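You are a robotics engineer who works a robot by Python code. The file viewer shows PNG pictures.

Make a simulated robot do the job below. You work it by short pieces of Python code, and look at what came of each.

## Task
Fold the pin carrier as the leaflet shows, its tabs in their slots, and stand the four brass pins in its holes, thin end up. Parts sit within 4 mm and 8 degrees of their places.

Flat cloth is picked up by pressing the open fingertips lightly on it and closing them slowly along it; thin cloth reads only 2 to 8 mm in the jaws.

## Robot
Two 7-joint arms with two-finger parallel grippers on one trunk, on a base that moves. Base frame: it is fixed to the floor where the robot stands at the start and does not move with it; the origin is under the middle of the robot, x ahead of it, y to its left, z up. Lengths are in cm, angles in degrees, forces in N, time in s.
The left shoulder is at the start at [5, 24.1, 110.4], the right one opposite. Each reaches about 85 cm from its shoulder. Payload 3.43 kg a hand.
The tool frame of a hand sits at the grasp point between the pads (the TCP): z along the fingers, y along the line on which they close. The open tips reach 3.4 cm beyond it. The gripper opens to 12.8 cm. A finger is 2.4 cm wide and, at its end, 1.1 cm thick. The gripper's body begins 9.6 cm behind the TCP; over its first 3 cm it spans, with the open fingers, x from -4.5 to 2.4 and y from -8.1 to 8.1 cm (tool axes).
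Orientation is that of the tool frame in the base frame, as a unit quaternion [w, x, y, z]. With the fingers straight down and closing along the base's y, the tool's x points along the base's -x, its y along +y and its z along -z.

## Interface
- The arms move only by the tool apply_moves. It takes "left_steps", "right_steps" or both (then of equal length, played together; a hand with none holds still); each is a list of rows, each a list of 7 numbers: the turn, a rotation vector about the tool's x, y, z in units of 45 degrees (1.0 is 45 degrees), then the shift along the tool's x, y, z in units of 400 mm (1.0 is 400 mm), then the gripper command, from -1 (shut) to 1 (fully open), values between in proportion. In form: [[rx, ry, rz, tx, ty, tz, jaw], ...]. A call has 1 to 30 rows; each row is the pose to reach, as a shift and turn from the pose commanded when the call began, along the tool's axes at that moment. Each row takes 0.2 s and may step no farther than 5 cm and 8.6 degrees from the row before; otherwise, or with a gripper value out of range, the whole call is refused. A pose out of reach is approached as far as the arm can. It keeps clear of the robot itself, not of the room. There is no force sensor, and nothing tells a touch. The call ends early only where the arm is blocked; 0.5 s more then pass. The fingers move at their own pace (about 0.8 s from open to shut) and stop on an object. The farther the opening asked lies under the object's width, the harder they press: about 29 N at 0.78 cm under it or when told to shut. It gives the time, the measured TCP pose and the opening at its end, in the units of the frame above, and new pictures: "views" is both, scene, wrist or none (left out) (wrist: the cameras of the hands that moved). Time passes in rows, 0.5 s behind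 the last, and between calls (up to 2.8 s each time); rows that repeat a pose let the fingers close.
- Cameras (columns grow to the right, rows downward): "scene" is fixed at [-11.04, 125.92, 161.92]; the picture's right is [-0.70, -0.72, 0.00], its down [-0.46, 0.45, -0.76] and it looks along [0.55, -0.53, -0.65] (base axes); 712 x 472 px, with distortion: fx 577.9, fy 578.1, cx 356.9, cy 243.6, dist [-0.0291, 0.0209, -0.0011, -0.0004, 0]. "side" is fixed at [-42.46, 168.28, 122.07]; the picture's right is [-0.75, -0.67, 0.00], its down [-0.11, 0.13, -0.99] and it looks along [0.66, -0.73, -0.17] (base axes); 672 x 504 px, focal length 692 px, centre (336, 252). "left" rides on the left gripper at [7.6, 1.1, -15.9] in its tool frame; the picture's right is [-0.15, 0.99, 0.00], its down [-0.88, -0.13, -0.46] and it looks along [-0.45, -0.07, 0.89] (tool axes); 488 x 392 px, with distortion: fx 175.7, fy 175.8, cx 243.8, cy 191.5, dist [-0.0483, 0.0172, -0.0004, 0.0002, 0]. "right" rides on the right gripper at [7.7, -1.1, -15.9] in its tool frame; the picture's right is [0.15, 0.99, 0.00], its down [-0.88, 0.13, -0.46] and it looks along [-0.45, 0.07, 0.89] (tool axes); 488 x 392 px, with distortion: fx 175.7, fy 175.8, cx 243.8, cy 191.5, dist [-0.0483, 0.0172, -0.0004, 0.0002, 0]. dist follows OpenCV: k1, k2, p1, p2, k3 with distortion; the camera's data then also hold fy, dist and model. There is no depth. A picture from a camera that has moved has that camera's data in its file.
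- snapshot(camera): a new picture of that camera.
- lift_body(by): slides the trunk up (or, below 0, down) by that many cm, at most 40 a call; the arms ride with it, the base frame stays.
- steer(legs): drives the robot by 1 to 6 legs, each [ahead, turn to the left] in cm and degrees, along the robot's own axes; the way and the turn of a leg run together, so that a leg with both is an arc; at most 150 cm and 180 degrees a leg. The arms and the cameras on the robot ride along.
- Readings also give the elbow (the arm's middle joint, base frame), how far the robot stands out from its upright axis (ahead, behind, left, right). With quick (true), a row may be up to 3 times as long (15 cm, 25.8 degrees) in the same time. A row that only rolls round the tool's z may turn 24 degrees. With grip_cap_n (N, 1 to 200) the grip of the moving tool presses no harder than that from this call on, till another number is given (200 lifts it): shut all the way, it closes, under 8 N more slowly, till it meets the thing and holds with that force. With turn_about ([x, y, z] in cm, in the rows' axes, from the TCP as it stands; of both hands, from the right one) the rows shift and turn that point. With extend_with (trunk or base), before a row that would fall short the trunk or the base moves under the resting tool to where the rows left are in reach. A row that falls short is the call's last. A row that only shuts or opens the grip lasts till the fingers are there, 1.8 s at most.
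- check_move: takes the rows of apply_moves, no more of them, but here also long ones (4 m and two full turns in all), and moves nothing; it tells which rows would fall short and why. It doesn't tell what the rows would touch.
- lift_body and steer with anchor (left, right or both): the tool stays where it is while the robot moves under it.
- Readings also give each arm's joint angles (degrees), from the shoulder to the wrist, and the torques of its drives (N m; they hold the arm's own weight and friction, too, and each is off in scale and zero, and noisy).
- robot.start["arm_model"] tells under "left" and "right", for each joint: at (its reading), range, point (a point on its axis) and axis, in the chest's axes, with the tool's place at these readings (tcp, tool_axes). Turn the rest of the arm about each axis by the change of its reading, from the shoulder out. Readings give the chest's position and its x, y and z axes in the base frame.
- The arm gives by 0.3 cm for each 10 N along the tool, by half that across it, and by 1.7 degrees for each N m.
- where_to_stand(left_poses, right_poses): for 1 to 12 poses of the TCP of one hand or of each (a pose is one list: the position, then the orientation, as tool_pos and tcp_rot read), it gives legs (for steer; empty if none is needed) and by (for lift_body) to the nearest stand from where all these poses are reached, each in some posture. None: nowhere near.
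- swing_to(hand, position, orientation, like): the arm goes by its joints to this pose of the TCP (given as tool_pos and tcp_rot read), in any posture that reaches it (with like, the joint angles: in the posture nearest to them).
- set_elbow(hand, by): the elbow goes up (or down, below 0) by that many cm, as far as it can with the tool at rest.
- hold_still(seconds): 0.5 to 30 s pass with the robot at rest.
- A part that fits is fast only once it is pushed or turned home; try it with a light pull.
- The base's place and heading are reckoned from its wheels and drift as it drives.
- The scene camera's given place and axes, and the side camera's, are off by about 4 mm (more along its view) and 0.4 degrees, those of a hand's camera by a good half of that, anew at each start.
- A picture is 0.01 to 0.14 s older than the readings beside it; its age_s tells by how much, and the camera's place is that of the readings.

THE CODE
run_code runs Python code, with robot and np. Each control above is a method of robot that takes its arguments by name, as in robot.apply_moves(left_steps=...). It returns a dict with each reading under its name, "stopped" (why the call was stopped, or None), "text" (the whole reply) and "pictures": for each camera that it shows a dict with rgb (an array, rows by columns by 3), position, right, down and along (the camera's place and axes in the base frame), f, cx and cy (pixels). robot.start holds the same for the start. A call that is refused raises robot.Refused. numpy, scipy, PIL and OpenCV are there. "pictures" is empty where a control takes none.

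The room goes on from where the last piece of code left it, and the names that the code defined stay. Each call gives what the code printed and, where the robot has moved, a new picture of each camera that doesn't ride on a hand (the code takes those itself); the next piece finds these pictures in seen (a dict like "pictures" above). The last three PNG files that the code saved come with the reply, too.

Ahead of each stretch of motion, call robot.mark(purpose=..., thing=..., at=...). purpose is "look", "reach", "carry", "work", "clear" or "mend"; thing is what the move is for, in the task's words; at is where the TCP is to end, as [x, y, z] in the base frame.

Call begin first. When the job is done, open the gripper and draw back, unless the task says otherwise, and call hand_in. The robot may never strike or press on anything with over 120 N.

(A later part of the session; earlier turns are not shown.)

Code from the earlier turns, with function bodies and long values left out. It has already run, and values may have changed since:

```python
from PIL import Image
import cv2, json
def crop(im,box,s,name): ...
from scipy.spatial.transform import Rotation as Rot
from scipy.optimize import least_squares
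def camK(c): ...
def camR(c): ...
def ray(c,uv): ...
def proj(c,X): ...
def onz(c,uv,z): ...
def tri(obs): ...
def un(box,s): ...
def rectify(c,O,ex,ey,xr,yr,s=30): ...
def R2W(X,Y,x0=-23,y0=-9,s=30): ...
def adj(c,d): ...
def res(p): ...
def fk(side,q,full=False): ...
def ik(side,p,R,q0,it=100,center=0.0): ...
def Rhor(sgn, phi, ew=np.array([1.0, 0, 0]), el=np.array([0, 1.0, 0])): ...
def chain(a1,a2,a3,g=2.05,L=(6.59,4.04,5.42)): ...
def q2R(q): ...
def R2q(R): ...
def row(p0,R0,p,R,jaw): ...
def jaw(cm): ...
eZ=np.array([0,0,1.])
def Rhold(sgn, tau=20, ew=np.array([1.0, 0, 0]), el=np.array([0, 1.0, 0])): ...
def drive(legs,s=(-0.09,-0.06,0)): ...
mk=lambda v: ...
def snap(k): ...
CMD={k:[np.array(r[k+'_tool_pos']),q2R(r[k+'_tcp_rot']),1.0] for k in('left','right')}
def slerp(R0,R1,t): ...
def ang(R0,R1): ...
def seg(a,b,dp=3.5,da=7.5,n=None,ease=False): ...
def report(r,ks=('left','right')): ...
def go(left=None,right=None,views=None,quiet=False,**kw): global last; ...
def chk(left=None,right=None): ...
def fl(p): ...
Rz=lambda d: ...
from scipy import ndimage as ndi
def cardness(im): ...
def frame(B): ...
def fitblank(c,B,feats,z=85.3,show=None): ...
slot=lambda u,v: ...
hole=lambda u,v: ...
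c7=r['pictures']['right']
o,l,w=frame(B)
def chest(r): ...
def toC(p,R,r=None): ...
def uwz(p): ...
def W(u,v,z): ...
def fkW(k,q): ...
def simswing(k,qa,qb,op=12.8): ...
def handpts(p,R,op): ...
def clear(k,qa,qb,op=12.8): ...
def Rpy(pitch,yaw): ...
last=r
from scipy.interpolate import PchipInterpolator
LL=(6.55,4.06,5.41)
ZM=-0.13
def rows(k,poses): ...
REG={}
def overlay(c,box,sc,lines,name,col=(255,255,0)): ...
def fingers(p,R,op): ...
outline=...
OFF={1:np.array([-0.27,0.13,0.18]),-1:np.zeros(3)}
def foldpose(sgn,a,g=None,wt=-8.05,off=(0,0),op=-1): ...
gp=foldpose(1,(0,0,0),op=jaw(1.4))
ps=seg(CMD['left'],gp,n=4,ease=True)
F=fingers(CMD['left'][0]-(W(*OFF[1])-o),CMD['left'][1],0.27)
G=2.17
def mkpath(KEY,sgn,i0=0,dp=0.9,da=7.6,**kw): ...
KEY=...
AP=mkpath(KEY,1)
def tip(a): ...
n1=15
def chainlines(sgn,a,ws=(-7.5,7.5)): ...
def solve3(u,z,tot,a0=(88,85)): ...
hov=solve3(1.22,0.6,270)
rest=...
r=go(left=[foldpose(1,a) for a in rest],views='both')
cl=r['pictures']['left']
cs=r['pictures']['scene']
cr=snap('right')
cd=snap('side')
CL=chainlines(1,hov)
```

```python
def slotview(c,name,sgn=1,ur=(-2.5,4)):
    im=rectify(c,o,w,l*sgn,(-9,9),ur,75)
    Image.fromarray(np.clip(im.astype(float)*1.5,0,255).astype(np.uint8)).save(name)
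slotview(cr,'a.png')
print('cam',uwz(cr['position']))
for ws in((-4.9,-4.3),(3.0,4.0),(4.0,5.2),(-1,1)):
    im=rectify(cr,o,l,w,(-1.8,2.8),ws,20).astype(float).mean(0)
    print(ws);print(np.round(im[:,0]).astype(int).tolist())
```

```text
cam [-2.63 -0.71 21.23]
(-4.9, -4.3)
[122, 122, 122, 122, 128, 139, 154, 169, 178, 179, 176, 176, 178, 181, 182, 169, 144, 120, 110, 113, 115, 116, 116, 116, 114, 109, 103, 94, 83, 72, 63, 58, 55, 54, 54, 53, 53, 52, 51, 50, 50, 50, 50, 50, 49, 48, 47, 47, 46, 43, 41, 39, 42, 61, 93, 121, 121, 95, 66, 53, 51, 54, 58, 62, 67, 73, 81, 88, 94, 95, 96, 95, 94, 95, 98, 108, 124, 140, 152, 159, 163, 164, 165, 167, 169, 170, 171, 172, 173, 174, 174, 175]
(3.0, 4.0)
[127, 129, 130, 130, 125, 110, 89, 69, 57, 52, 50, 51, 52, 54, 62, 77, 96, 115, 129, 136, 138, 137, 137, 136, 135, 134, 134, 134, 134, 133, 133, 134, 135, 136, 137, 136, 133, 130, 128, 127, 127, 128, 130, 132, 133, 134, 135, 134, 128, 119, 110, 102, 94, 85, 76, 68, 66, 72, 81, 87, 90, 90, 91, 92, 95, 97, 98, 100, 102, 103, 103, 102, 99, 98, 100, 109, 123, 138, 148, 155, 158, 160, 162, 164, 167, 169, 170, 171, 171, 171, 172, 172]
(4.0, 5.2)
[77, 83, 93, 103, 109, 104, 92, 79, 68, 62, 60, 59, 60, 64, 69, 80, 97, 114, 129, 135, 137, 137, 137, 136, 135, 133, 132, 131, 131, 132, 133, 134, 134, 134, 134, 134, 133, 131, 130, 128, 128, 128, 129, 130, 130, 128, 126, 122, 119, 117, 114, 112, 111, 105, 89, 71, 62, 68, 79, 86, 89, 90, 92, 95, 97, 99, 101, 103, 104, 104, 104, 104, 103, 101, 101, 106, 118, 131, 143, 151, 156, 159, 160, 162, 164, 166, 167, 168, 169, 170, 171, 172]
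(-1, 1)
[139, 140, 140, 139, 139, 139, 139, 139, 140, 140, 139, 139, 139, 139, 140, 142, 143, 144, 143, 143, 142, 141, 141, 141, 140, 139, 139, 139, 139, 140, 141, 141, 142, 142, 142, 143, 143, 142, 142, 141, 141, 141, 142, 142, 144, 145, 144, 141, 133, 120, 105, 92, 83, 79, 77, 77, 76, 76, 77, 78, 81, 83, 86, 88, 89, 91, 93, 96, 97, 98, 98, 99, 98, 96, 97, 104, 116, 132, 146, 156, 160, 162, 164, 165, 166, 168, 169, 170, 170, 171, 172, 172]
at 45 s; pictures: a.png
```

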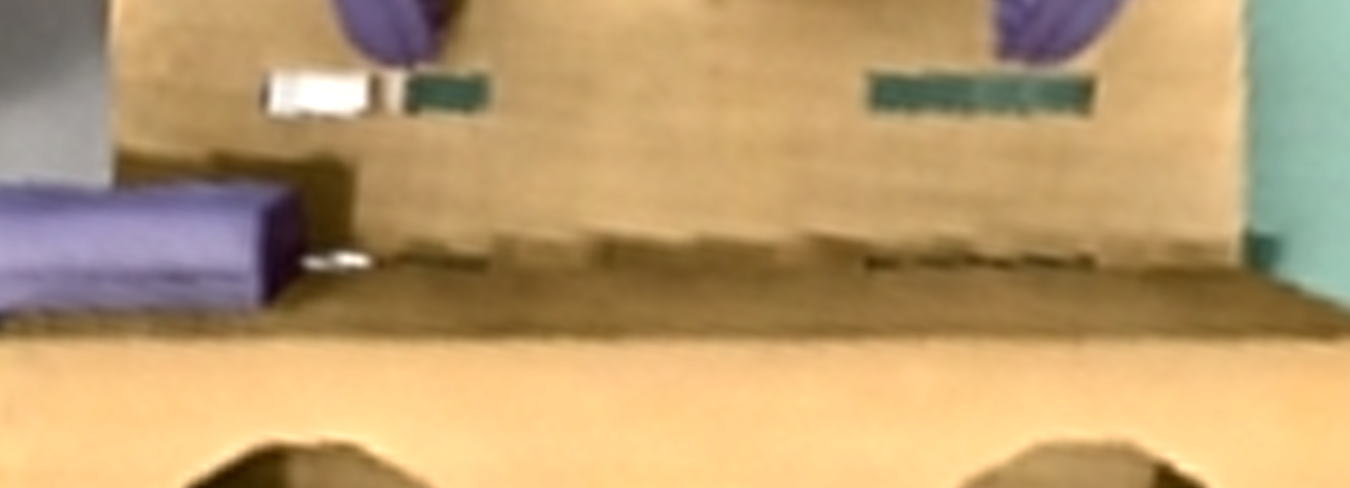

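```python
robot.mark(purpose='work',thing='left tabs into their slots',at=fl(foldpose(1,(90,90,90))[0]))
h0=foldpose(1,hov)
ins=lambda du,dz,op=-1:[h0[0]+du*l+dz*eZ,h0[1],op]
r=go(left=[ins(0.07,-0.15),ins(0.07,-0.4),ins(0.07,-0.62),ins(0.07,-0.82)],views='wrist')
cl=r['pictures']['left'];cr=snap('right')
slotview(cr,'a.png');crop(cl['rgb'],(150,60,350,240),6,'b.png')
def prof(c,wsl=((-4.9,-4.3),(3.0,5.0),(-1,1)),ur=(0.3,2.8),sgn=1):
    for ws in wsl:
        im=rectify(c,o,l*sgn,w,ur,ws,20).astype(float).mean(0)
        print(ws,np.round(im[:,0]).astype(int).tolist())
print('cam',uwz(cr['position']));prof(cr,ur=(-1.8,2.8))
```

```text
left pos [21.41 51.57 87.02] err(u,w,z) [-0.06 -0.07  0.05] rot err [-0.01  0.16 -0.16] open 0.19 
   q [30.6, 18.4, -86.6, 115.8, -58.2, -91.4, -98.1] tq [6.75, -1.14, 3.45, 4.5, -0.65, -0.28, 0.0]
right pos [30.8  48.16 88.91] err(u,w,z) [0.24 0.01 0.52] rot err [-0.12  0.34 -0.22] open 6.89 
   q [96.9, 22.9, -99.6, 78.6, -70.0, 68.2, -38.2] tq [12.52, -0.01, 3.05, 0.14, -0.23, 0.06, -0.09]
t 45.9 stopped None chest [-21.97, 41.64, 110.31]
cam [-2.64 -0.71 21.24]
(-4.9, -4.3) [119, 119, 118, 119, 124, 133, 149, 164, 173, 175, 173, 172, 174, 178, 179, 165, 139, 114, 104, 106, 108, 109, 110, 108, 106, 104, 102, 101, 102, 97, 86, 73, 63, 58, 54, 52, 50, 47, 45, 44, 43, 42, 41, 39, 37, 36, 36, 36, 35, 35, 35, 34, 33, 33, 34, 37, 41, 46, 48, 50, 53, 56, 60, 66, 72, 78, 83, 86, 89, 89, 89, 94, 103, 118, 134, 146, 153, 155, 157, 159, 160, 162, 163, 165, 166, 167, 168, 168, 169, 170, 170, 171]
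(3.0, 5.0) [103, 107, 112, 118, 117, 106, 88, 70, 59, 55, 53, 53, 54, 57, 64, 77, 93, 110, 122, 128, 129, 129, 128, 127, 125, 124, 123, 122, 122, 122, 122, 122, 122, 121, 121, 120, 118, 116, 114, 112, 110, 110, 109, 109, 108, 108, 107, 106, 104, 101, 98, 94, 91, 87, 81, 77, 75, 76, 79, 81, 84, 87, 88, 91, 93, 95, 96, 97, 96, 96, 95, 97, 104, 117, 131, 142, 148, 151, 153, 155, 157, 159, 160, 162, 162, 163, 163, 164, 164, 165, 166, 167]
(-1, 1) [138, 138, 138, 138, 138, 138, 138, 137, 136, 135, 134, 133, 132, 132, 132, 132, 133, 133, 132, 131, 130, 129, 128, 127, 127, 126, 126, 126, 126, 126, 127, 127, 127, 127, 126, 126, 125, 124, 123, 122, 120, 120, 119, 118, 118, 117, 115, 113, 109, 104, 97, 91, 86, 82, 78, 74, 71, 70, 71, 73, 76, 79, 81, 84, 86, 89, 91, 92, 92, 91, 90, 91, 99, 114, 131, 144, 150, 154, 155, 157, 158, 159, 161, 162, 163, 163, 163, 164, 164, 165, 165, 165]
at 46 s; pictures: scene, side, a.png, b.png
```

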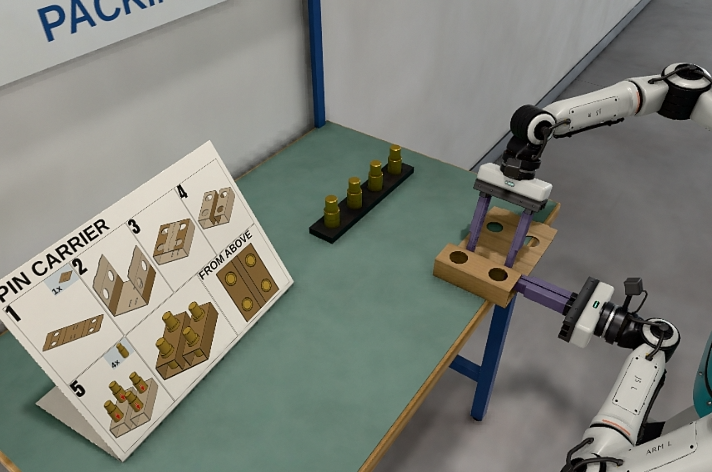

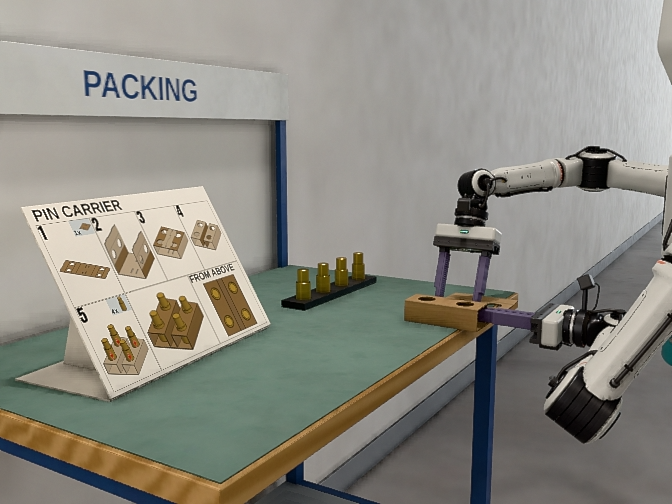

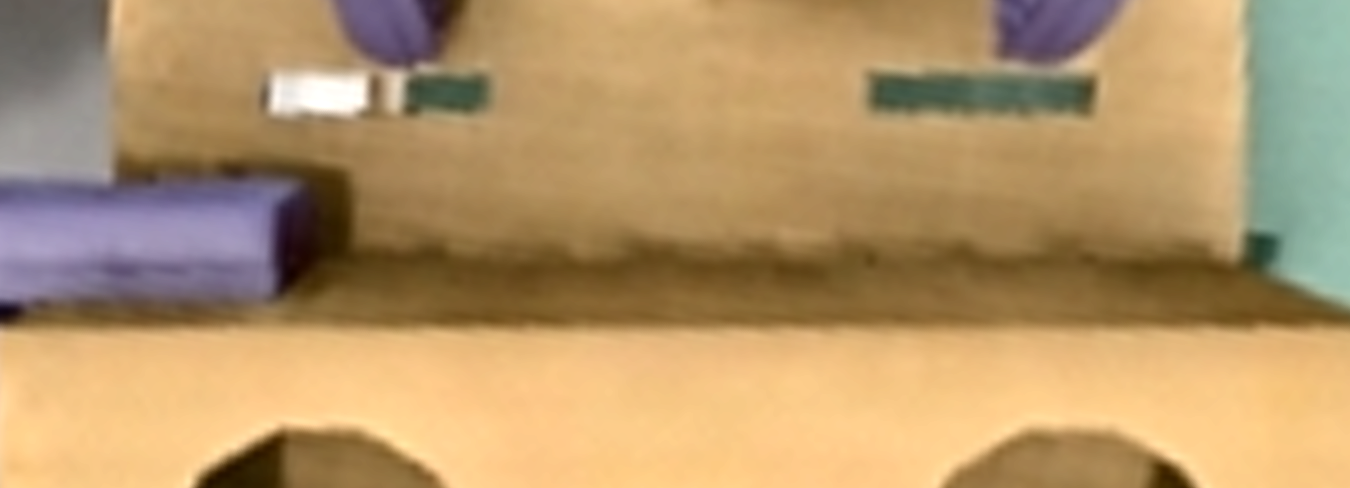

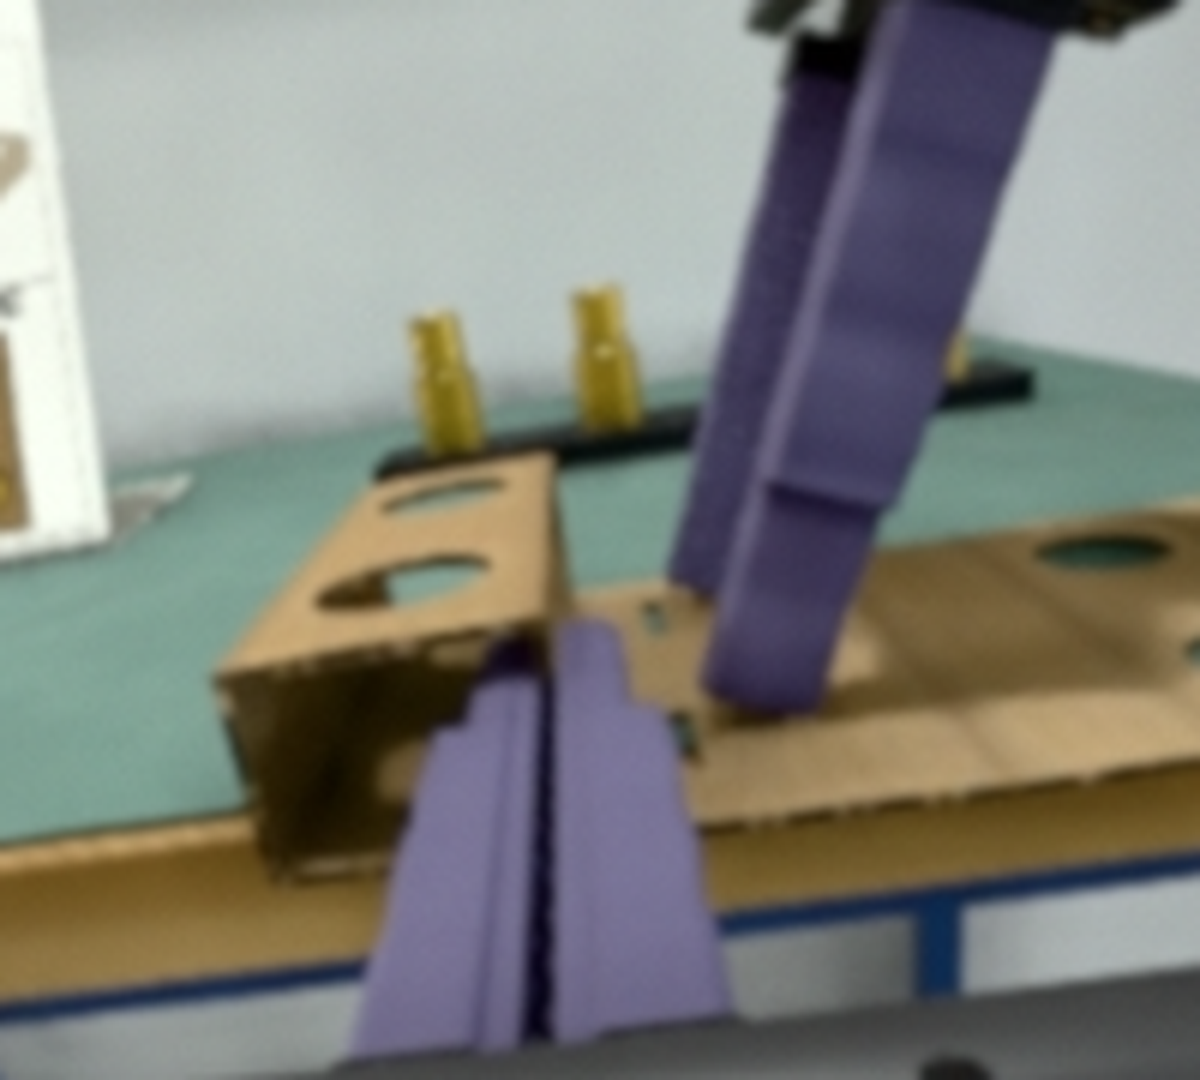

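```python
def edgepts(c,z,cen,rad,n=48,s=60,dark=True):
    # subpixel rim of a hole on the plane z
    out=[]
    for t in np.linspace(0,2*np.pi,n,endpoint=False):
        d=np.array([np.cos(t),np.sin(t)]);rr=np.arange(rad-0.6,rad+0.6,1/s)
        X=np.array([W(cen[0]+d[0]*x,cen[1]+d[1]*x,z) for x in rr]);uv=proj(c,X).astype(np.float32)
        g=cv2.remap(c['rgb'][...,0].astype(np.float32),uv[None,:,0],uv[None,:,1],cv2.INTER_CUBIC)[0]
        gr=ndi.gaussian_filter1d(g,2,order=1);i=np.argmax(gr);out.append(np.array(cen)+d*rr[i])
    return np.array(out)
def circ(Pn):
    s=least_squares(lambda p:np.linalg.norm(Pn-p[:2],axis=1)-p[2],np.r_[Pn.mean(0),1.7],loss='soft_l1',f_scale=0.04);return s.x
for nm,c,z,u0 in(('flat',c7,0,13.33),('now',cr,4.06,3.85)):
    hs=[circ(edgepts(c,z,(u0,v),1.7)) for v in(-4,4)];print(nm,np.round(hs,3),np.linalg.norm(hs[0][:2]-hs[1][:2]),uwz(c['position']))
Image.fromarray(rectify(cr,W(0,0,4.06),w,l,(-9,9),(-1,8),70)).save('a.png')
cs=snap('scene');cd=snap('side')
overlay(adj(cd,REG['side']),(395,280,505,340),12,chainlines(1,(90,90,90)),'b.png');
```

```text
flat [[13.4  -4.    1.74]
 [13.37  4.04  1.74]] 8.037826355755971 [-2.59 -0.75 21.24]
now [[ 3.82 -3.97  1.74]
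 [ 3.81  4.1   1.73]] 8.069145757884206 [-2.64 -0.71 21.24]
at 46 s; pictures: a.png, b.png
```

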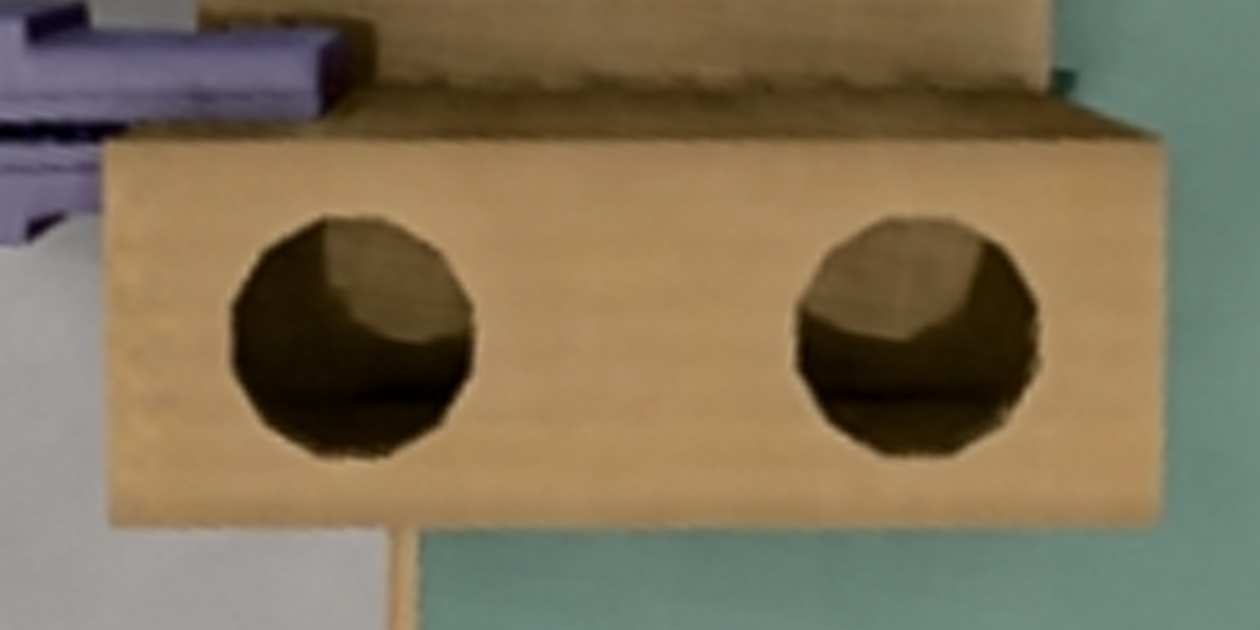

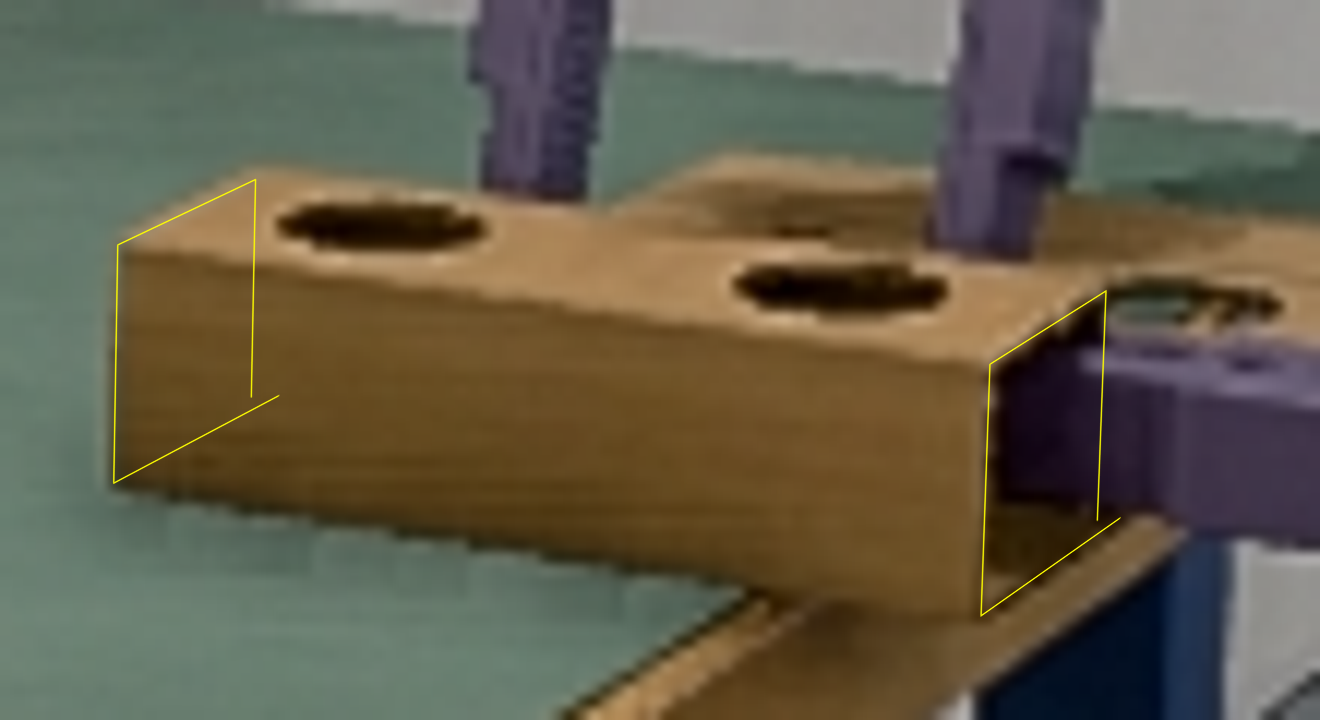

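```python
r=go(left=[ins(0.2,-0.82),ins(0.2,-0.95),ins(0.2,-1.1),ins(0.2,-1.1)],views='wrist')
cl=r['pictures']['left'];cr=snap('right')
def topfit(c,sgn=1):
    hs=[circ(edgepts(c,4.06,(sgn*3.85,v),1.7)) for v in(-4,4)];print('holes',np.round(hs,3).tolist(),'spacing',np.linalg.norm(hs[0][:2]-hs[1][:2]))
topfit(cr)
slotview(cr,'a.png')
Image.fromarray(rectify(cr,W(0,0,4.06),w,l,(-9,9),(-1,8),70)).save('b.png');prof(cr,ur=(-1.8,2.8))
```

```text
left pos [21.41 51.58 86.97] err(u,w,z) [-0.18 -0.06  0.28] rot err [-0.18  0.23 -0.4 ] open 0.19 
   q [31.3, 18.6, -87.4, 115.7, -57.9, -91.8, -97.5] tq [5.64, 1.18, 3.06, 3.23, -0.15, -0.97, 0.22]
right pos [30.79 48.16 88.92] err(u,w,z) [0.24 0.   0.53] rot err [-0.27  0.33 -0.25] open 6.89 
   q [96.9, 22.9, -99.6, 78.8, -70.1, 68.0, -38.1] tq [12.34, -0.1, 2.6, 0.27, -0.13, 0.17, -0.14]
t 46.8 stopped None chest [-21.99, 41.61, 110.34]
holes [[3.795, -3.848, 1.733], [3.787, 4.203, 1.735]] spacing 8.050382292517225
(-4.9, -4.3) [121, 121, 120, 119, 123, 130, 143, 157, 166, 168, 166, 166, 167, 170, 172, 161, 136, 111, 99, 100, 102, 104, 104, 103, 102, 100, 98, 97, 97, 91, 79, 67, 57, 52, 49, 48, 45, 43, 40, 37, 35, 34, 34, 33, 32, 30, 30, 29, 29, 28, 27, 26, 26, 26, 26, 27, 30, 32, 35, 37, 40, 43, 48, 54, 62, 70, 78, 83, 87, 88, 89, 97, 111, 127, 140, 149, 152, 153, 155, 157, 159, 161, 162, 162, 163, 164, 164, 165, 166, 166, 167, 167]
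(3.0, 5.0) [105, 108, 112, 117, 117, 106, 87, 69, 58, 52, 50, 51, 51, 53, 59, 70, 86, 104, 118, 125, 127, 126, 125, 124, 122, 120, 120, 119, 119, 119, 118, 118, 118, 118, 117, 116, 114, 112, 110, 108, 107, 106, 106, 106, 105, 104, 103, 102, 100, 97, 94, 90, 86, 81, 77, 74, 73, 74, 77, 79, 81, 83, 85, 87, 89, 91, 91, 91, 91, 90, 91, 95, 106, 119, 133, 141, 146, 149, 150, 152, 154, 155, 157, 158, 158, 159, 159, 160, 160, 161, 162, 163]
(-1, 1) [136, 136, 136, 136, 135, 135, 134, 134, 133, 132, 131, 130, 128, 128, 128, 129, 129, 129, 129, 128, 126, 126, 125, 124, 124, 123, 123, 123, 123, 123, 123, 124, 124, 123, 123, 122, 122, 121, 120, 118, 117, 116, 115, 114, 112, 111, 109, 107, 103, 97, 90, 84, 79, 76, 72, 68, 65, 64, 66, 69, 72, 74, 76, 79, 82, 84, 85, 86, 87, 86, 86, 90, 103, 121, 137, 146, 150, 152, 152, 154, 155, 157, 158, 159, 159, 160, 160, 161, 161, 161, 161, 161]
at 47 s; pictures: scene, side, a.png, b.png
```

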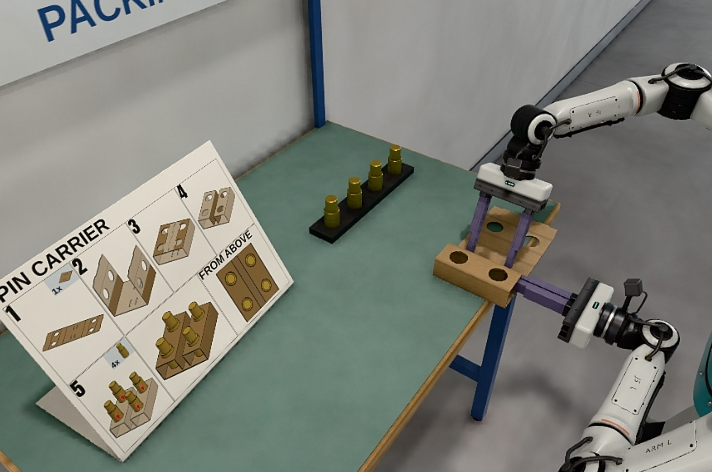

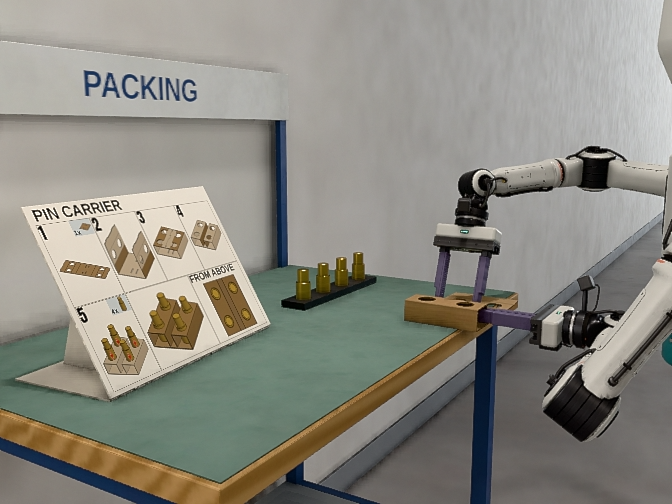

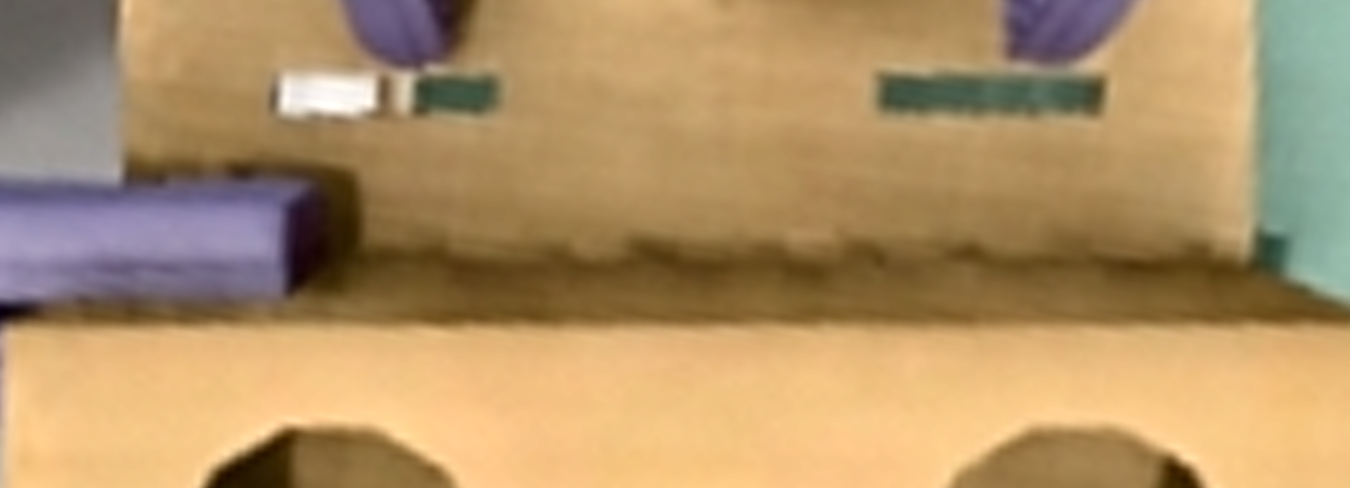

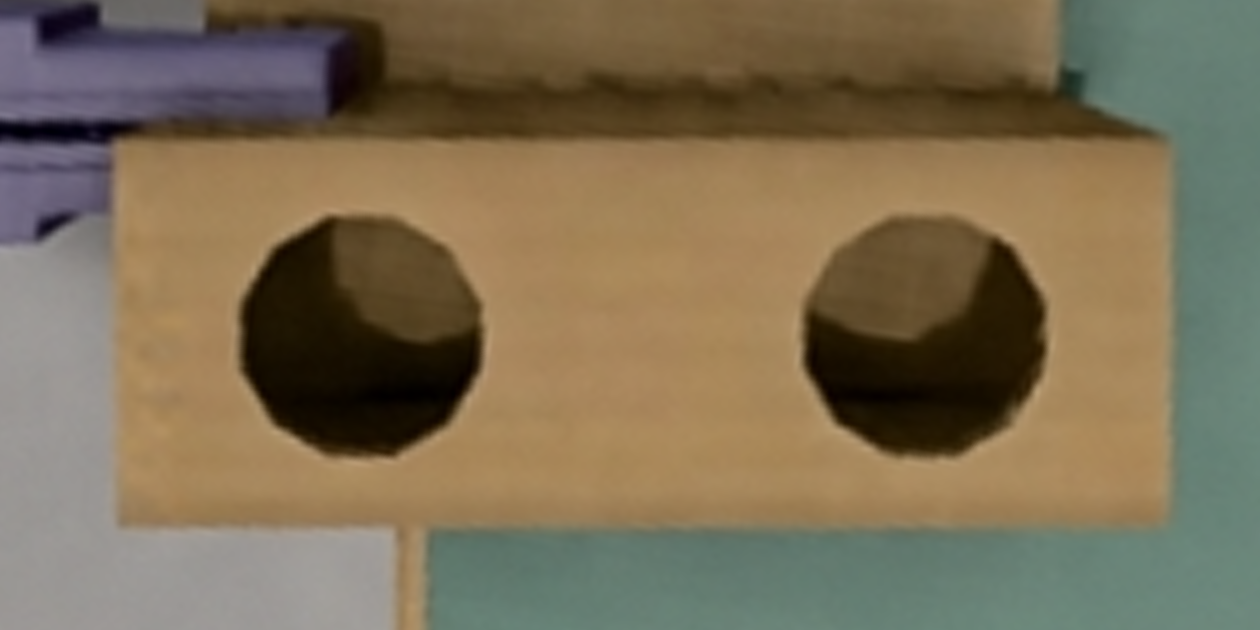

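```python
def samp(c,X,ch):
    uv=proj(c,X).astype(np.float32);im=ch(c['rgb'].astype(np.float32))
    return cv2.remap(im,uv[None,:,0],uv[None,:,1],cv2.INTER_CUBIC)[0]
warm=lambda im:im[...,0]-im[...,2]
def edge1(c,Xf,ts,ch,sign):
    g=samp(c,np.array([Xf(t) for t in ts]),ch);gr=sign*ndi.gaussian_filter1d(g,3,order=1);i=np.argmax(gr)
    a,b=max(i-10,0),min(i+11,len(ts));ww=np.maximum(gr[a:b],0)**2
    return (ts[a:b]*ww).sum()/ww.sum()
def width_profile(c,z,us):
    out=[]
    for u in us:
        a=edge1(c,lambda t:W(u,t,z),np.arange(-8.3,-6.7,0.01),warm,1)
        b=edge1(c,lambda t:W(u,t,z),np.arange(6.7,8.3,0.01),warm,-1);out.append(b-a)
    out=np.array(out);k=np.polyfit(us,out,1);H=uwz(c['position'])[2]-z
    return k[0]/15*H*5.4,np.polyval(k,np.mean(us)),np.std(out-np.polyval(k,us))
us=np.arange(1.5,6.2,0.05)
print('flat',width_profile(c7,0,np.arange(1.5,9,0.05)))
print('now',width_profile(cr,4.06,us))
Image.fromarray(rectify(cl,W(0,-7.5,0),-l,-eZ,(-8,5),(-6,2),100)).save('a.png')
```

```text
flat (np.float64(-0.04582343706767471), np.float64(15.095556572465172), np.float64(0.03181511201329971))
now (np.float64(-0.10054239044652767), np.float64(15.095084200028392), np.float64(0.021990901422538282))
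at 47 s; pictures: a.png
```

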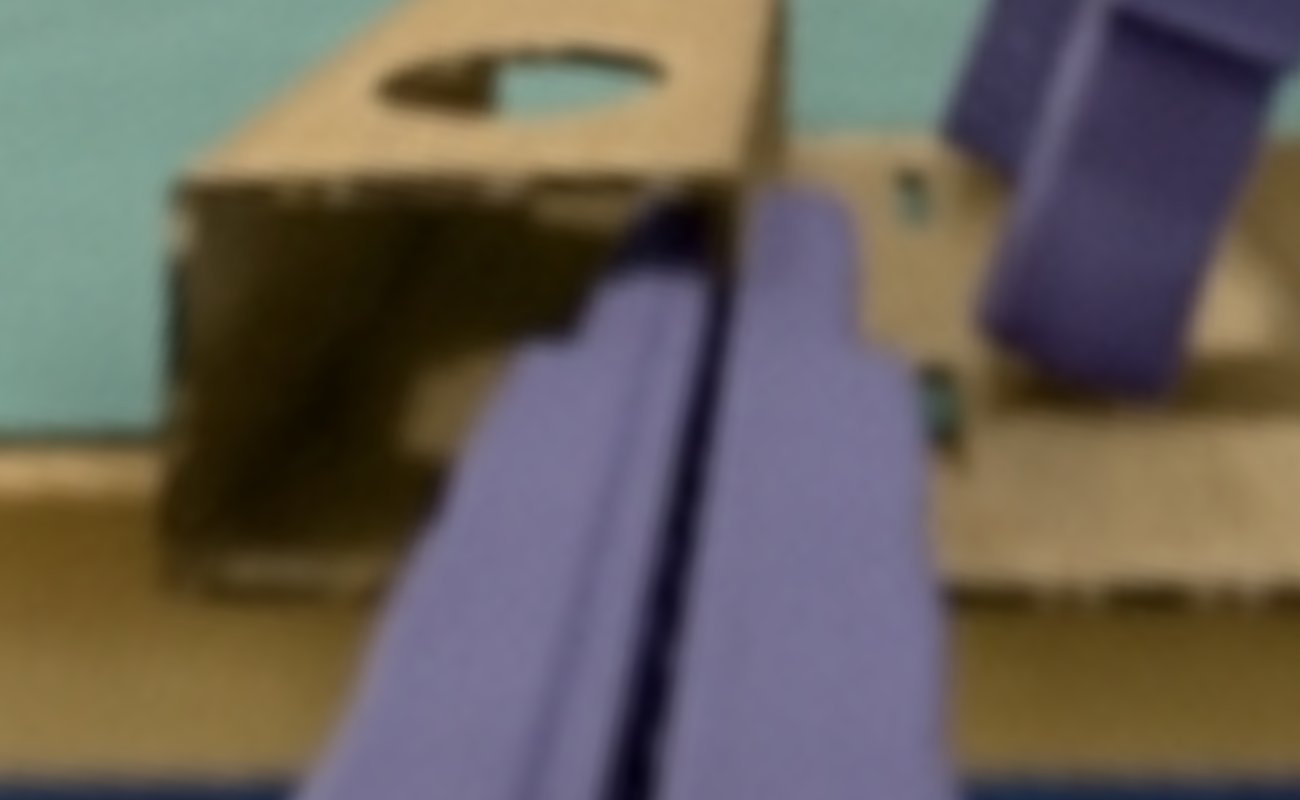

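```python
robot.mark(purpose='clear',thing='left side of the pin carrier',at=fl(ins(0.07,-0.85)[0]-5*w))
r=go(left=[ins(0.1,-1.0,jaw(1.5)),ins(0.05,-0.85,jaw(1.5)),ins(0.05,-0.8,jaw(1.5))],views='wrist')
cl=r['pictures']['left'];cr=snap('right')
topfit(cr);print(width_profile(cr,4.06,us))
slotview(cr,'a.png')
Image.fromarray(rectify(cl,W(0,-7.5,0),-l,-eZ,(-8,5),(-6,2),100)).save('b.png')
```

```text
left pos [21.46 51.61 86.98] err(u,w,z) [-0.01 -0.01 -0.01] rot err [ 0.17 -0.07  0.24] open 1.51 
   q [31.2, 18.1, -87.1, 115.6, -57.7, -92.2, -97.8] tq [6.75, -2.26, 3.39, 5.02, -1.23, -0.01, 0.07]
right pos [30.8  48.17 88.91] err(u,w,z) [0.25 0.02 0.52] rot err [-0.12  0.34 -0.22] open 6.89 
   q [96.9, 22.9, -99.6, 78.7, -70.0, 68.2, -38.2] tq [11.84, -1.11, 3.03, 0.01, -0.27, 0.08, -0.18]
t 47.9 stopped None chest [-21.95, 41.65, 110.33]
holes [[3.83, -3.856, 1.731], [3.822, 4.17, 1.733]] spacing 8.025987986179489
(np.float64(-0.10123966470533843), np.float64(15.053532104951117), np.float64(0.02051453318307353))
at 48 s; pictures: scene, side, a.png, b.png
```

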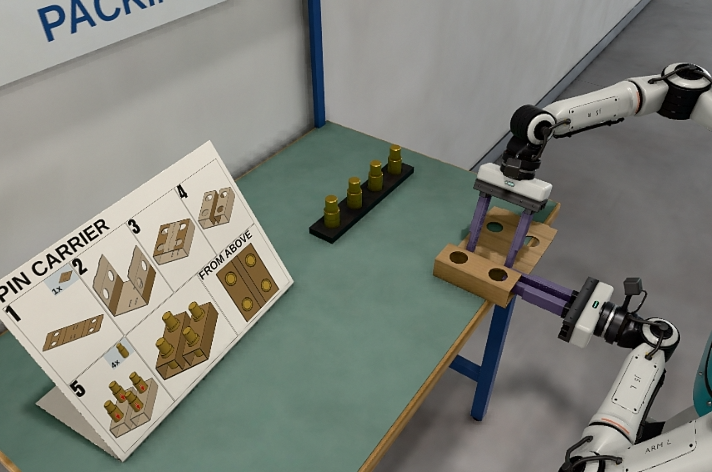

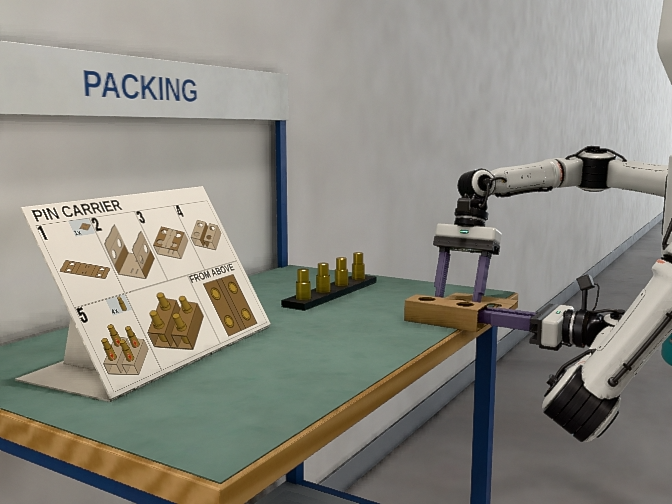

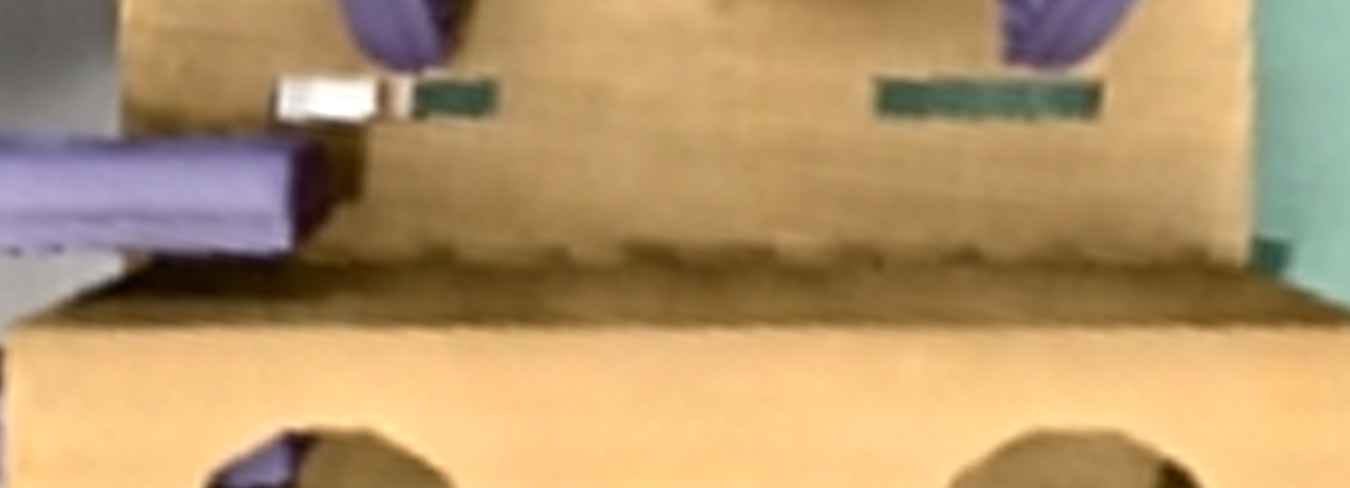

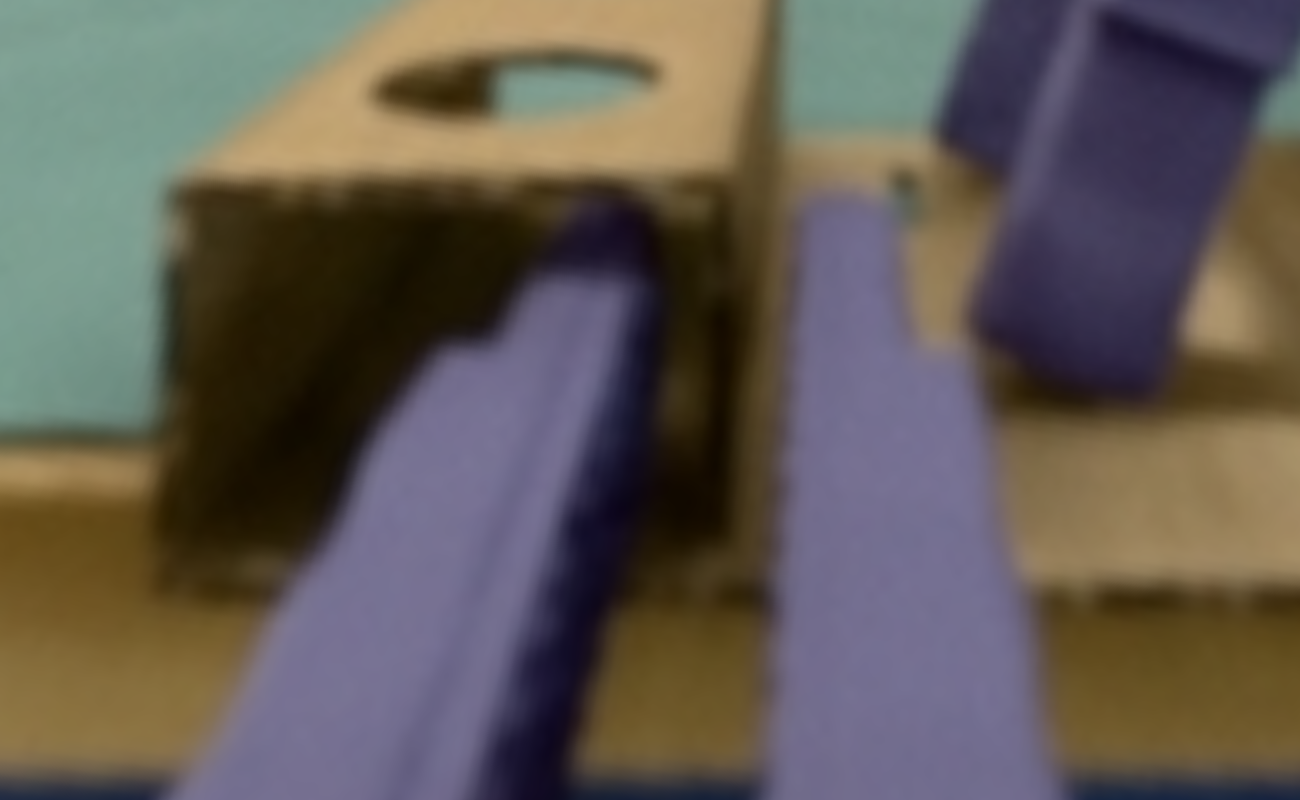

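```python
def spline(keys,n,ease=True):
    # smooth path through key poses [p,R,jaw], spaced by effort
    Ps=np.array([k[0] for k in keys]);js=np.array([k[2] for k in keys])
    d=np.r_[0,np.cumsum([max(np.linalg.norm(b[0]-a[0])/4,ang(a[1],b[1])/8,0.05) for a,b in zip(keys,keys[1:])])]
    f=PchipInterpolator(d,Ps);ts=np.arange(1,n+1)/n
    if ease: ts=0.75*ts+0.25*(3*ts**2-2*ts**3)
    out=[]
    for t in ts*d[-1]:
        i=min(np.searchsorted(d,t,side='right')-1,len(keys)-2);s_=(t-d[i])/(d[i+1]-d[i])
        out.append([f(t),slerp(keys[i][1],keys[i+1][1],s_),float(np.interp(t,d,js))])
    return out
def steps(k,ps):
    a=[CMD[k]]+ps;return max(np.linalg.norm(y[0]-x[0]) for x,y in zip(a,a[1:])),max(ang(x[1],y[1]) for x,y in zip(a,a[1:]))
def sim(k,ps,every=2,q=None,c=0.03):
    q=np.array(last[k+'_joint angles']) if q is None else q
    for i,p_ in enumerate(ps):
        q,e=ik(k,*toC(p_[0],p_[1]),q,25,c)
        if i%every==0 or i==len(ps)-1: print(i,np.round(q),round(e,1),'tip',uwz(p_[0]+3.4*p_[1][:,2]).round(1),'wr',uwz(p_[0]-23.6*p_[1][:,2]).round(0))
    return q
RHL=Rhold(-1,20,w,l)
back=[CMD['left'][0]-4.6*w,CMD['left'][1],jaw(1.5)]
Ra=CMD['left'][1]
overL=[W(3.8,0,4.06+3.6+2.5),RHL,jaw(12)]
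keys=[back,[W(1.5,-12,8),slerp(Ra,RHL,0.05),jaw(2)],[W(2.5,-6,12.5),slerp(Ra,RHL,0.35),jaw(8)],[W(3.5,-1,12.5),slerp(Ra,RHL,0.75),jaw(12)],overL]
pl=spline(keys,19);print(ang(Ra,RHL))
sim('left',[back]+pl)
chk(left=[back]+pl)
```

```text
109.20747972534417
0 [  22.   18.  -87.  120.  -67.  -92. -102.] 0.0 tip [ 0.9 -9.1  1.7] wr [  1. -36.   2.]
2 [  19.   17.  -78.  131.  -61.  -87. -118.] 0.0 tip [ 1.2 -8.8  7. ] wr [  3. -36.   8.]
4 [  23.   20.  -70.  140.  -44.  -86. -132.] 0.0 tip [ 1.3 -7.6  9.5] wr [  6. -34.  13.]
6 [  37.   26.  -63.  143.  -14.  -88. -136.] 0.0 tip [ 1.2 -5.  11. ] wr [  9. -30.  18.]
8 [  55.   36.  -63.  139.   16.  -81. -136.] 0.0 tip [ 1.2 -2.9 11.1] wr [ 12. -25.  22.]
10 [  72.   44.  -69.  131.   41.  -68. -144.] 0.0 tip [ 1.3 -1.4 10.6] wr [ 14. -20.  26.]
12 [  86.   45.  -79.  120.   65.  -60. -162.] 0.0 tip [ 1.5 -0.3 10.2] wr [ 15. -15.  29.]
14 [  98.   41.  -88.  108.   88.  -58. -171.] 10.9 tip [1.8 0.2 9.8] wr [ 15. -10.  31.]
16 [  88.   34.  -73.   96.   92.  -76. -171.] 26.9 tip [2.1 0.3 9. ] wr [14. -5. 33.]
18 [  83.   27.  -66.   85.   91.  -89. -171.] 37.9 tip [2.5 0.1 7.6] wr [13. -2. 33.]
19 [  83.   24.  -65.   81.   91.  -94. -171.] 42.4 tip [ 2.6 -0.   7. ] wr [12. -0. 32.]
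left hand would fall short: row 1, 2, 3, 4, 15, 16, 17, 18, 19, 20 (row 1: the arm would meet the robot's body; short by 0.9 cm and 0.0 degrees; another posture of the arm reaches the last pose; with extend_with the robot looks for a place from which the rows are in reach)
at 48 s; pictures: scene, side
```

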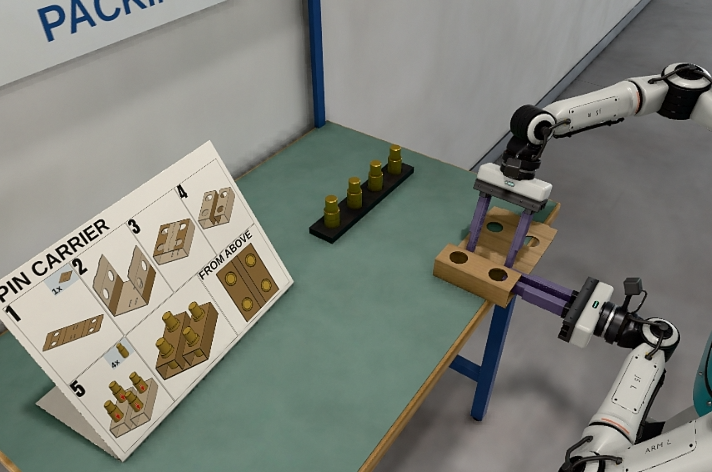

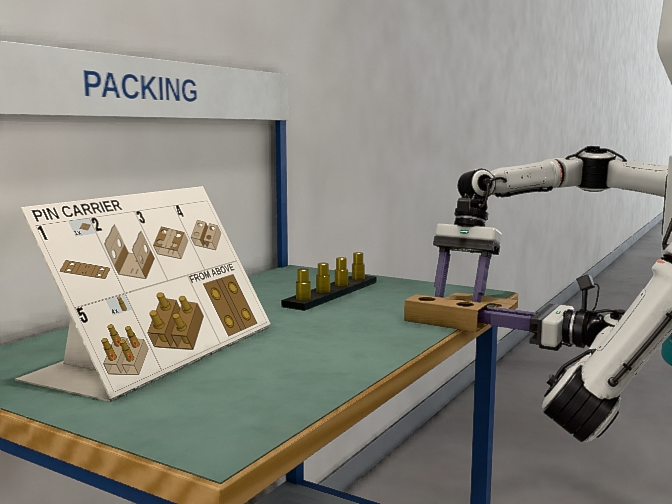

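```python
def Rfwd(tau,far=True):
    t=np.radians(tau);z=w*np.sin(t)-eZ*np.cos(t);x=(w*np.cos(t)+eZ*np.sin(t))*(1 if far else -1)
    return np.array([x,np.cross(z,x),z]).T
RHL=Rfwd(20)
back=[CMD['left'][0]-3.55*w,CMD['left'][1],jaw(1.5)]
overL=[W(3.7,0,4.06+3.6+2.0),RHL,jaw(2.3)]
def tp(u,v,z,R,j): return [W(u,v,z)-3.4*R[:,2],R,j]
keys=[back,tp(3.0,-8.3,5.5,Rz(-6)@slerp(Ra,RHL,0.03),jaw(1.6)),tp(4,-5.5,8.2,Rz(-6)@slerp(Ra,RHL,0.25),jaw(2)),tp(4,-1,8.2,Rz(-3)@slerp(Ra,RHL,0.6),jaw(2.3)),overL]
pl=spline(keys,13);sim('left',[back]+pl,1)
# right arm
def clear2(k,qa,qb,op):
    m=99;A_=fkW(k,qa)[0];B_=fkW(k,qb)[0];d=(B_-A_)/np.linalg.norm(B_-A_);dev=0;zmin=999
    for t in np.linspace(0,1,21):
        p,R,pt=fkW(k,qa+(qb-qa)*t);X=uwz(handpts(p,R,op))
        edge=np.where((X[:,0]<7)&(X[:,0]>-21),-7.5,-4.1);top=np.where((X[:,0]<7)&(X[:,0]>0),4.2,0)
        m=min(m,np.hypot(np.maximum(edge-X[:,1],0),np.maximum(X[:,2]-top,0)).min())
        dev=max(dev,np.linalg.norm(np.cross(p-A_,d)));zmin=min(zmin,p[2])
    return round(float(m),1),round(float(dev),1),round(float(min(A_[2],B_[2])-zmin),1)
R0r=Rhor(-1,0,w,l)
def RpyR(pitch,yaw): return Rz(yaw)@Rot.from_rotvec(-l*np.radians(pitch)).as_matrix()@R0r
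TG={}
for name,(wu,ww,wz,pit,yaw) in dict(a=(-23,-40.5,0,-45,10),b=(-23,-40,0,-30,5),c=(-22,-39,0,-15,0),d=(-20,-38,0,0,0)).items():
    R=RpyR(pit,yaw);p=W(wu,ww,wz)+23.6*R[:,2]
    q,e=ik('right',*toC(p,R),[-45,10,-5,134,-15,-30,100.] if pit<-10 else [-40,7,-15,133,-70,-16,155.],60);TG[name]=(q,p,R);print(name,np.round(q),round(e,1),uwz(p))
qr=np.array(last['right_joint angles']);RH=CMD['right'][1]
for stg in([-8,-3,9],[-14,-10,12],[-20,-16,10],[-24,-20,4],[-28,-22,0],[-20,-20,14]):
  for tilt in(0,30):
    R=Rot.from_rotvec(-l*np.radians(tilt)).as_matrix()@RH
    q=qr.copy()
    for p_ in seg(CMD['right'],[W(*stg),R,0]): q,e=ik('right',*toC(p_[0],p_[1]),q,20,0.03)
    print(stg,tilt,np.round(q),round(e,1),[clear2('right',q,TG[k][0],2.4) for k in 'abcd'])
```

```text
0 [  24.   18.  -86.  119.  -65.  -92. -102.] 0.0 tip [ 0.9 -8.1  1.7] wr [  1. -35.   2.]
1 [  21.   22.  -82.  127.  -63.  -87. -106.] 0.0 tip [ 2.2 -8.3  3.9] wr [  4. -35.   4.]
2 [  20.   25.  -78.  134.  -57.  -84. -111.] 0.0 tip [ 3.1 -8.3  5.7] wr [  6. -35.   7.]
3 [  21.   23.  -71.  138.  -46.  -87. -120.] 0.0 tip [ 3.7 -7.4  7.1] wr [  6. -34.  11.]
4 [  25.   19.  -64.  140.  -34.  -93. -128.] 0.0 tip [ 4. -6.  8.] wr [  7. -32.  15.]
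5 [  29.   15.  -59.  139.  -23. -100. -132.] 0.0 tip [ 4.1 -4.7  8.3] wr [  6. -30.  18.]
6 [  35.   12.  -54.  136.  -13. -107. -133.] 0.0 tip [ 4.1 -3.4  8.4] wr [  6. -27.  21.]
7 [  42.   11.  -51.  131.   -2. -112. -131.] 0.0 tip [ 4.1 -2.1  8.4] wr [  6. -24.  24.]
8 [  50.   12.  -51.  125.   11. -114. -126.] 1.7 tip [ 4.  -1.1  8.2] wr [  5. -21.  26.]
9 [  61.   16.  -55.  119.   27. -114. -116.] 0.0 tip [ 3.9 -0.3  7.9] wr [  5. -18.  28.]
10 [  69.   18.  -59.  113.   40. -111. -111.] 0.0 tip [3.9 0.2 7.6] wr [  4. -16.  29.]
11 [  76.   19.  -64.  107.   52. -106. -108.] 0.0 tip [3.8 0.7 7.3] wr [  4. -13.  31.]
12 [  83.   20.  -70.  100.   61. -102. -108.] 0.0 tip [3.8 1.  6.9] wr [  4. -10.  31.]
13 [  88.   19.  -75.   95.   69.  -99. -109.] 0.0 tip [3.7 1.2 6.5] wr [ 4. -8. 32.]
a [-49.  13. -11. 137.  -7. -42. 100.] 0.0 [-20.1  -24.07 -16.69]
b [-49.   8.  -9. 137. -12. -28. 103.] 0.0 [-21.22 -19.64 -11.8 ]
c [-47.  -1.  -7. 136. -20. -15. 104.] 0.0 [-22.   -16.2   -6.11]
d [-44.  -1. -12. 135. -90.  -7. 171.] 0.6 [-20.  -14.4   0. ]
[-8, -3, 9] 0 [101.  32. -95.  90. -69.  75. -34.] 0.0 [(0.0, 25.9, 0.0), (0.0, 27.5, 0.0), (0.2, 29.9, 0.0), (0.0, 29.2, 0.0)]
[-8, -3, 9] 30 [ 102.   42.  -98.  118. -107.   59.  -13.] 0.0 [(0.1, 29.4, 0.0), (0.8, 31.2, -0.0), (1.3, 33.4, -0.0), (0.0, 30.7, 0.0)]
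[-14, -10, 12] 0 [105.  48. -92. 109. -68.  78. -30.] 0.0 [(0.0, 25.2, 0.0), (0.7, 26.2, 0.0), (1.6, 27.4, 0.0), (1.9, 27.6, 0.0)]
[-14, -10, 12] 30 [ 107.   58.  -94.  134. -101.   64.  -15.] 0.0 [(0.0, 28.0, 0.0), (0.8, 29.0, -0.0), (1.7, 30.1, -0.0), (3.0, 27.8, 0.0)]
[-20, -16, 10] 0 [103.  65. -90. 123. -69.  80. -32.] 0.0 [(0.4, 26.4, 0.0), (1.0, 27.0, 0.0), (1.8, 27.4, -0.0), (2.4, 29.4, 0.0)]
[-20, -16, 10] 30 [102.  79. -91. 143. -99.  64. -23.] 7.2 [(0.5, 28.7, 0.0), (1.2, 30.1, 0.0), (1.8, 31.5, -0.0), (3.2, 30.9, 0.0)]
[-24, -20, 4] 0 [ 93.  78. -90. 132. -76.  75. -38.] 0.0 [(1.1, 29.0, 0.0), (1.6, 29.9, 0.0), (2.0, 31.2, -0.0), (2.6, 31.5, 0.0)]
[-24, -20, 4] 30 [  87.   99.  -93.  143. -109.   54.  -35.] 19.8 [(1.2, 31.8, 0.0), (1.5, 33.6, 0.0), (2.2, 34.6, -0.0), (2.8, 21.6, 0.0)]
[-28, -22, 0] 0 [ 85.  87. -91. 133. -80.  72. -47.] 0.0 [(1.4, 31.9, 0.0), (1.3, 33.7, -0.0), (2.2, 35.6, -0.0), (2.5, 26.7, 1.7)]
[-28, -22, 0] 30 [  76.  109.  -97.  143. -112.   41.  -48.] 16.0 [(1.6, 30.3, 0.0), (1.5, 30.4, 0.0), (1.6, 28.1, -0.0), (2.6, 16.5, 1.6)]
[-20, -20, 14] 0 [108.  68. -86. 129. -62.  84. -27.] 0.0 [(0.0, 24.3, 0.0), (0.7, 24.5, 0.0), (1.6, 24.6, -0.0), (2.7, 27.5, 0.0)]
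[-20, -20, 14] 30 [109.  83. -82. 143. -86.  71. -23.] 15.5 [(0.0, 27.2, 0.0), (0.7, 28.5, -0.0), (1.6, 30.0, -0.0), (3.3, 29.4, 0.0)]
at 48 s; pictures: none, as the robot has not moved
```

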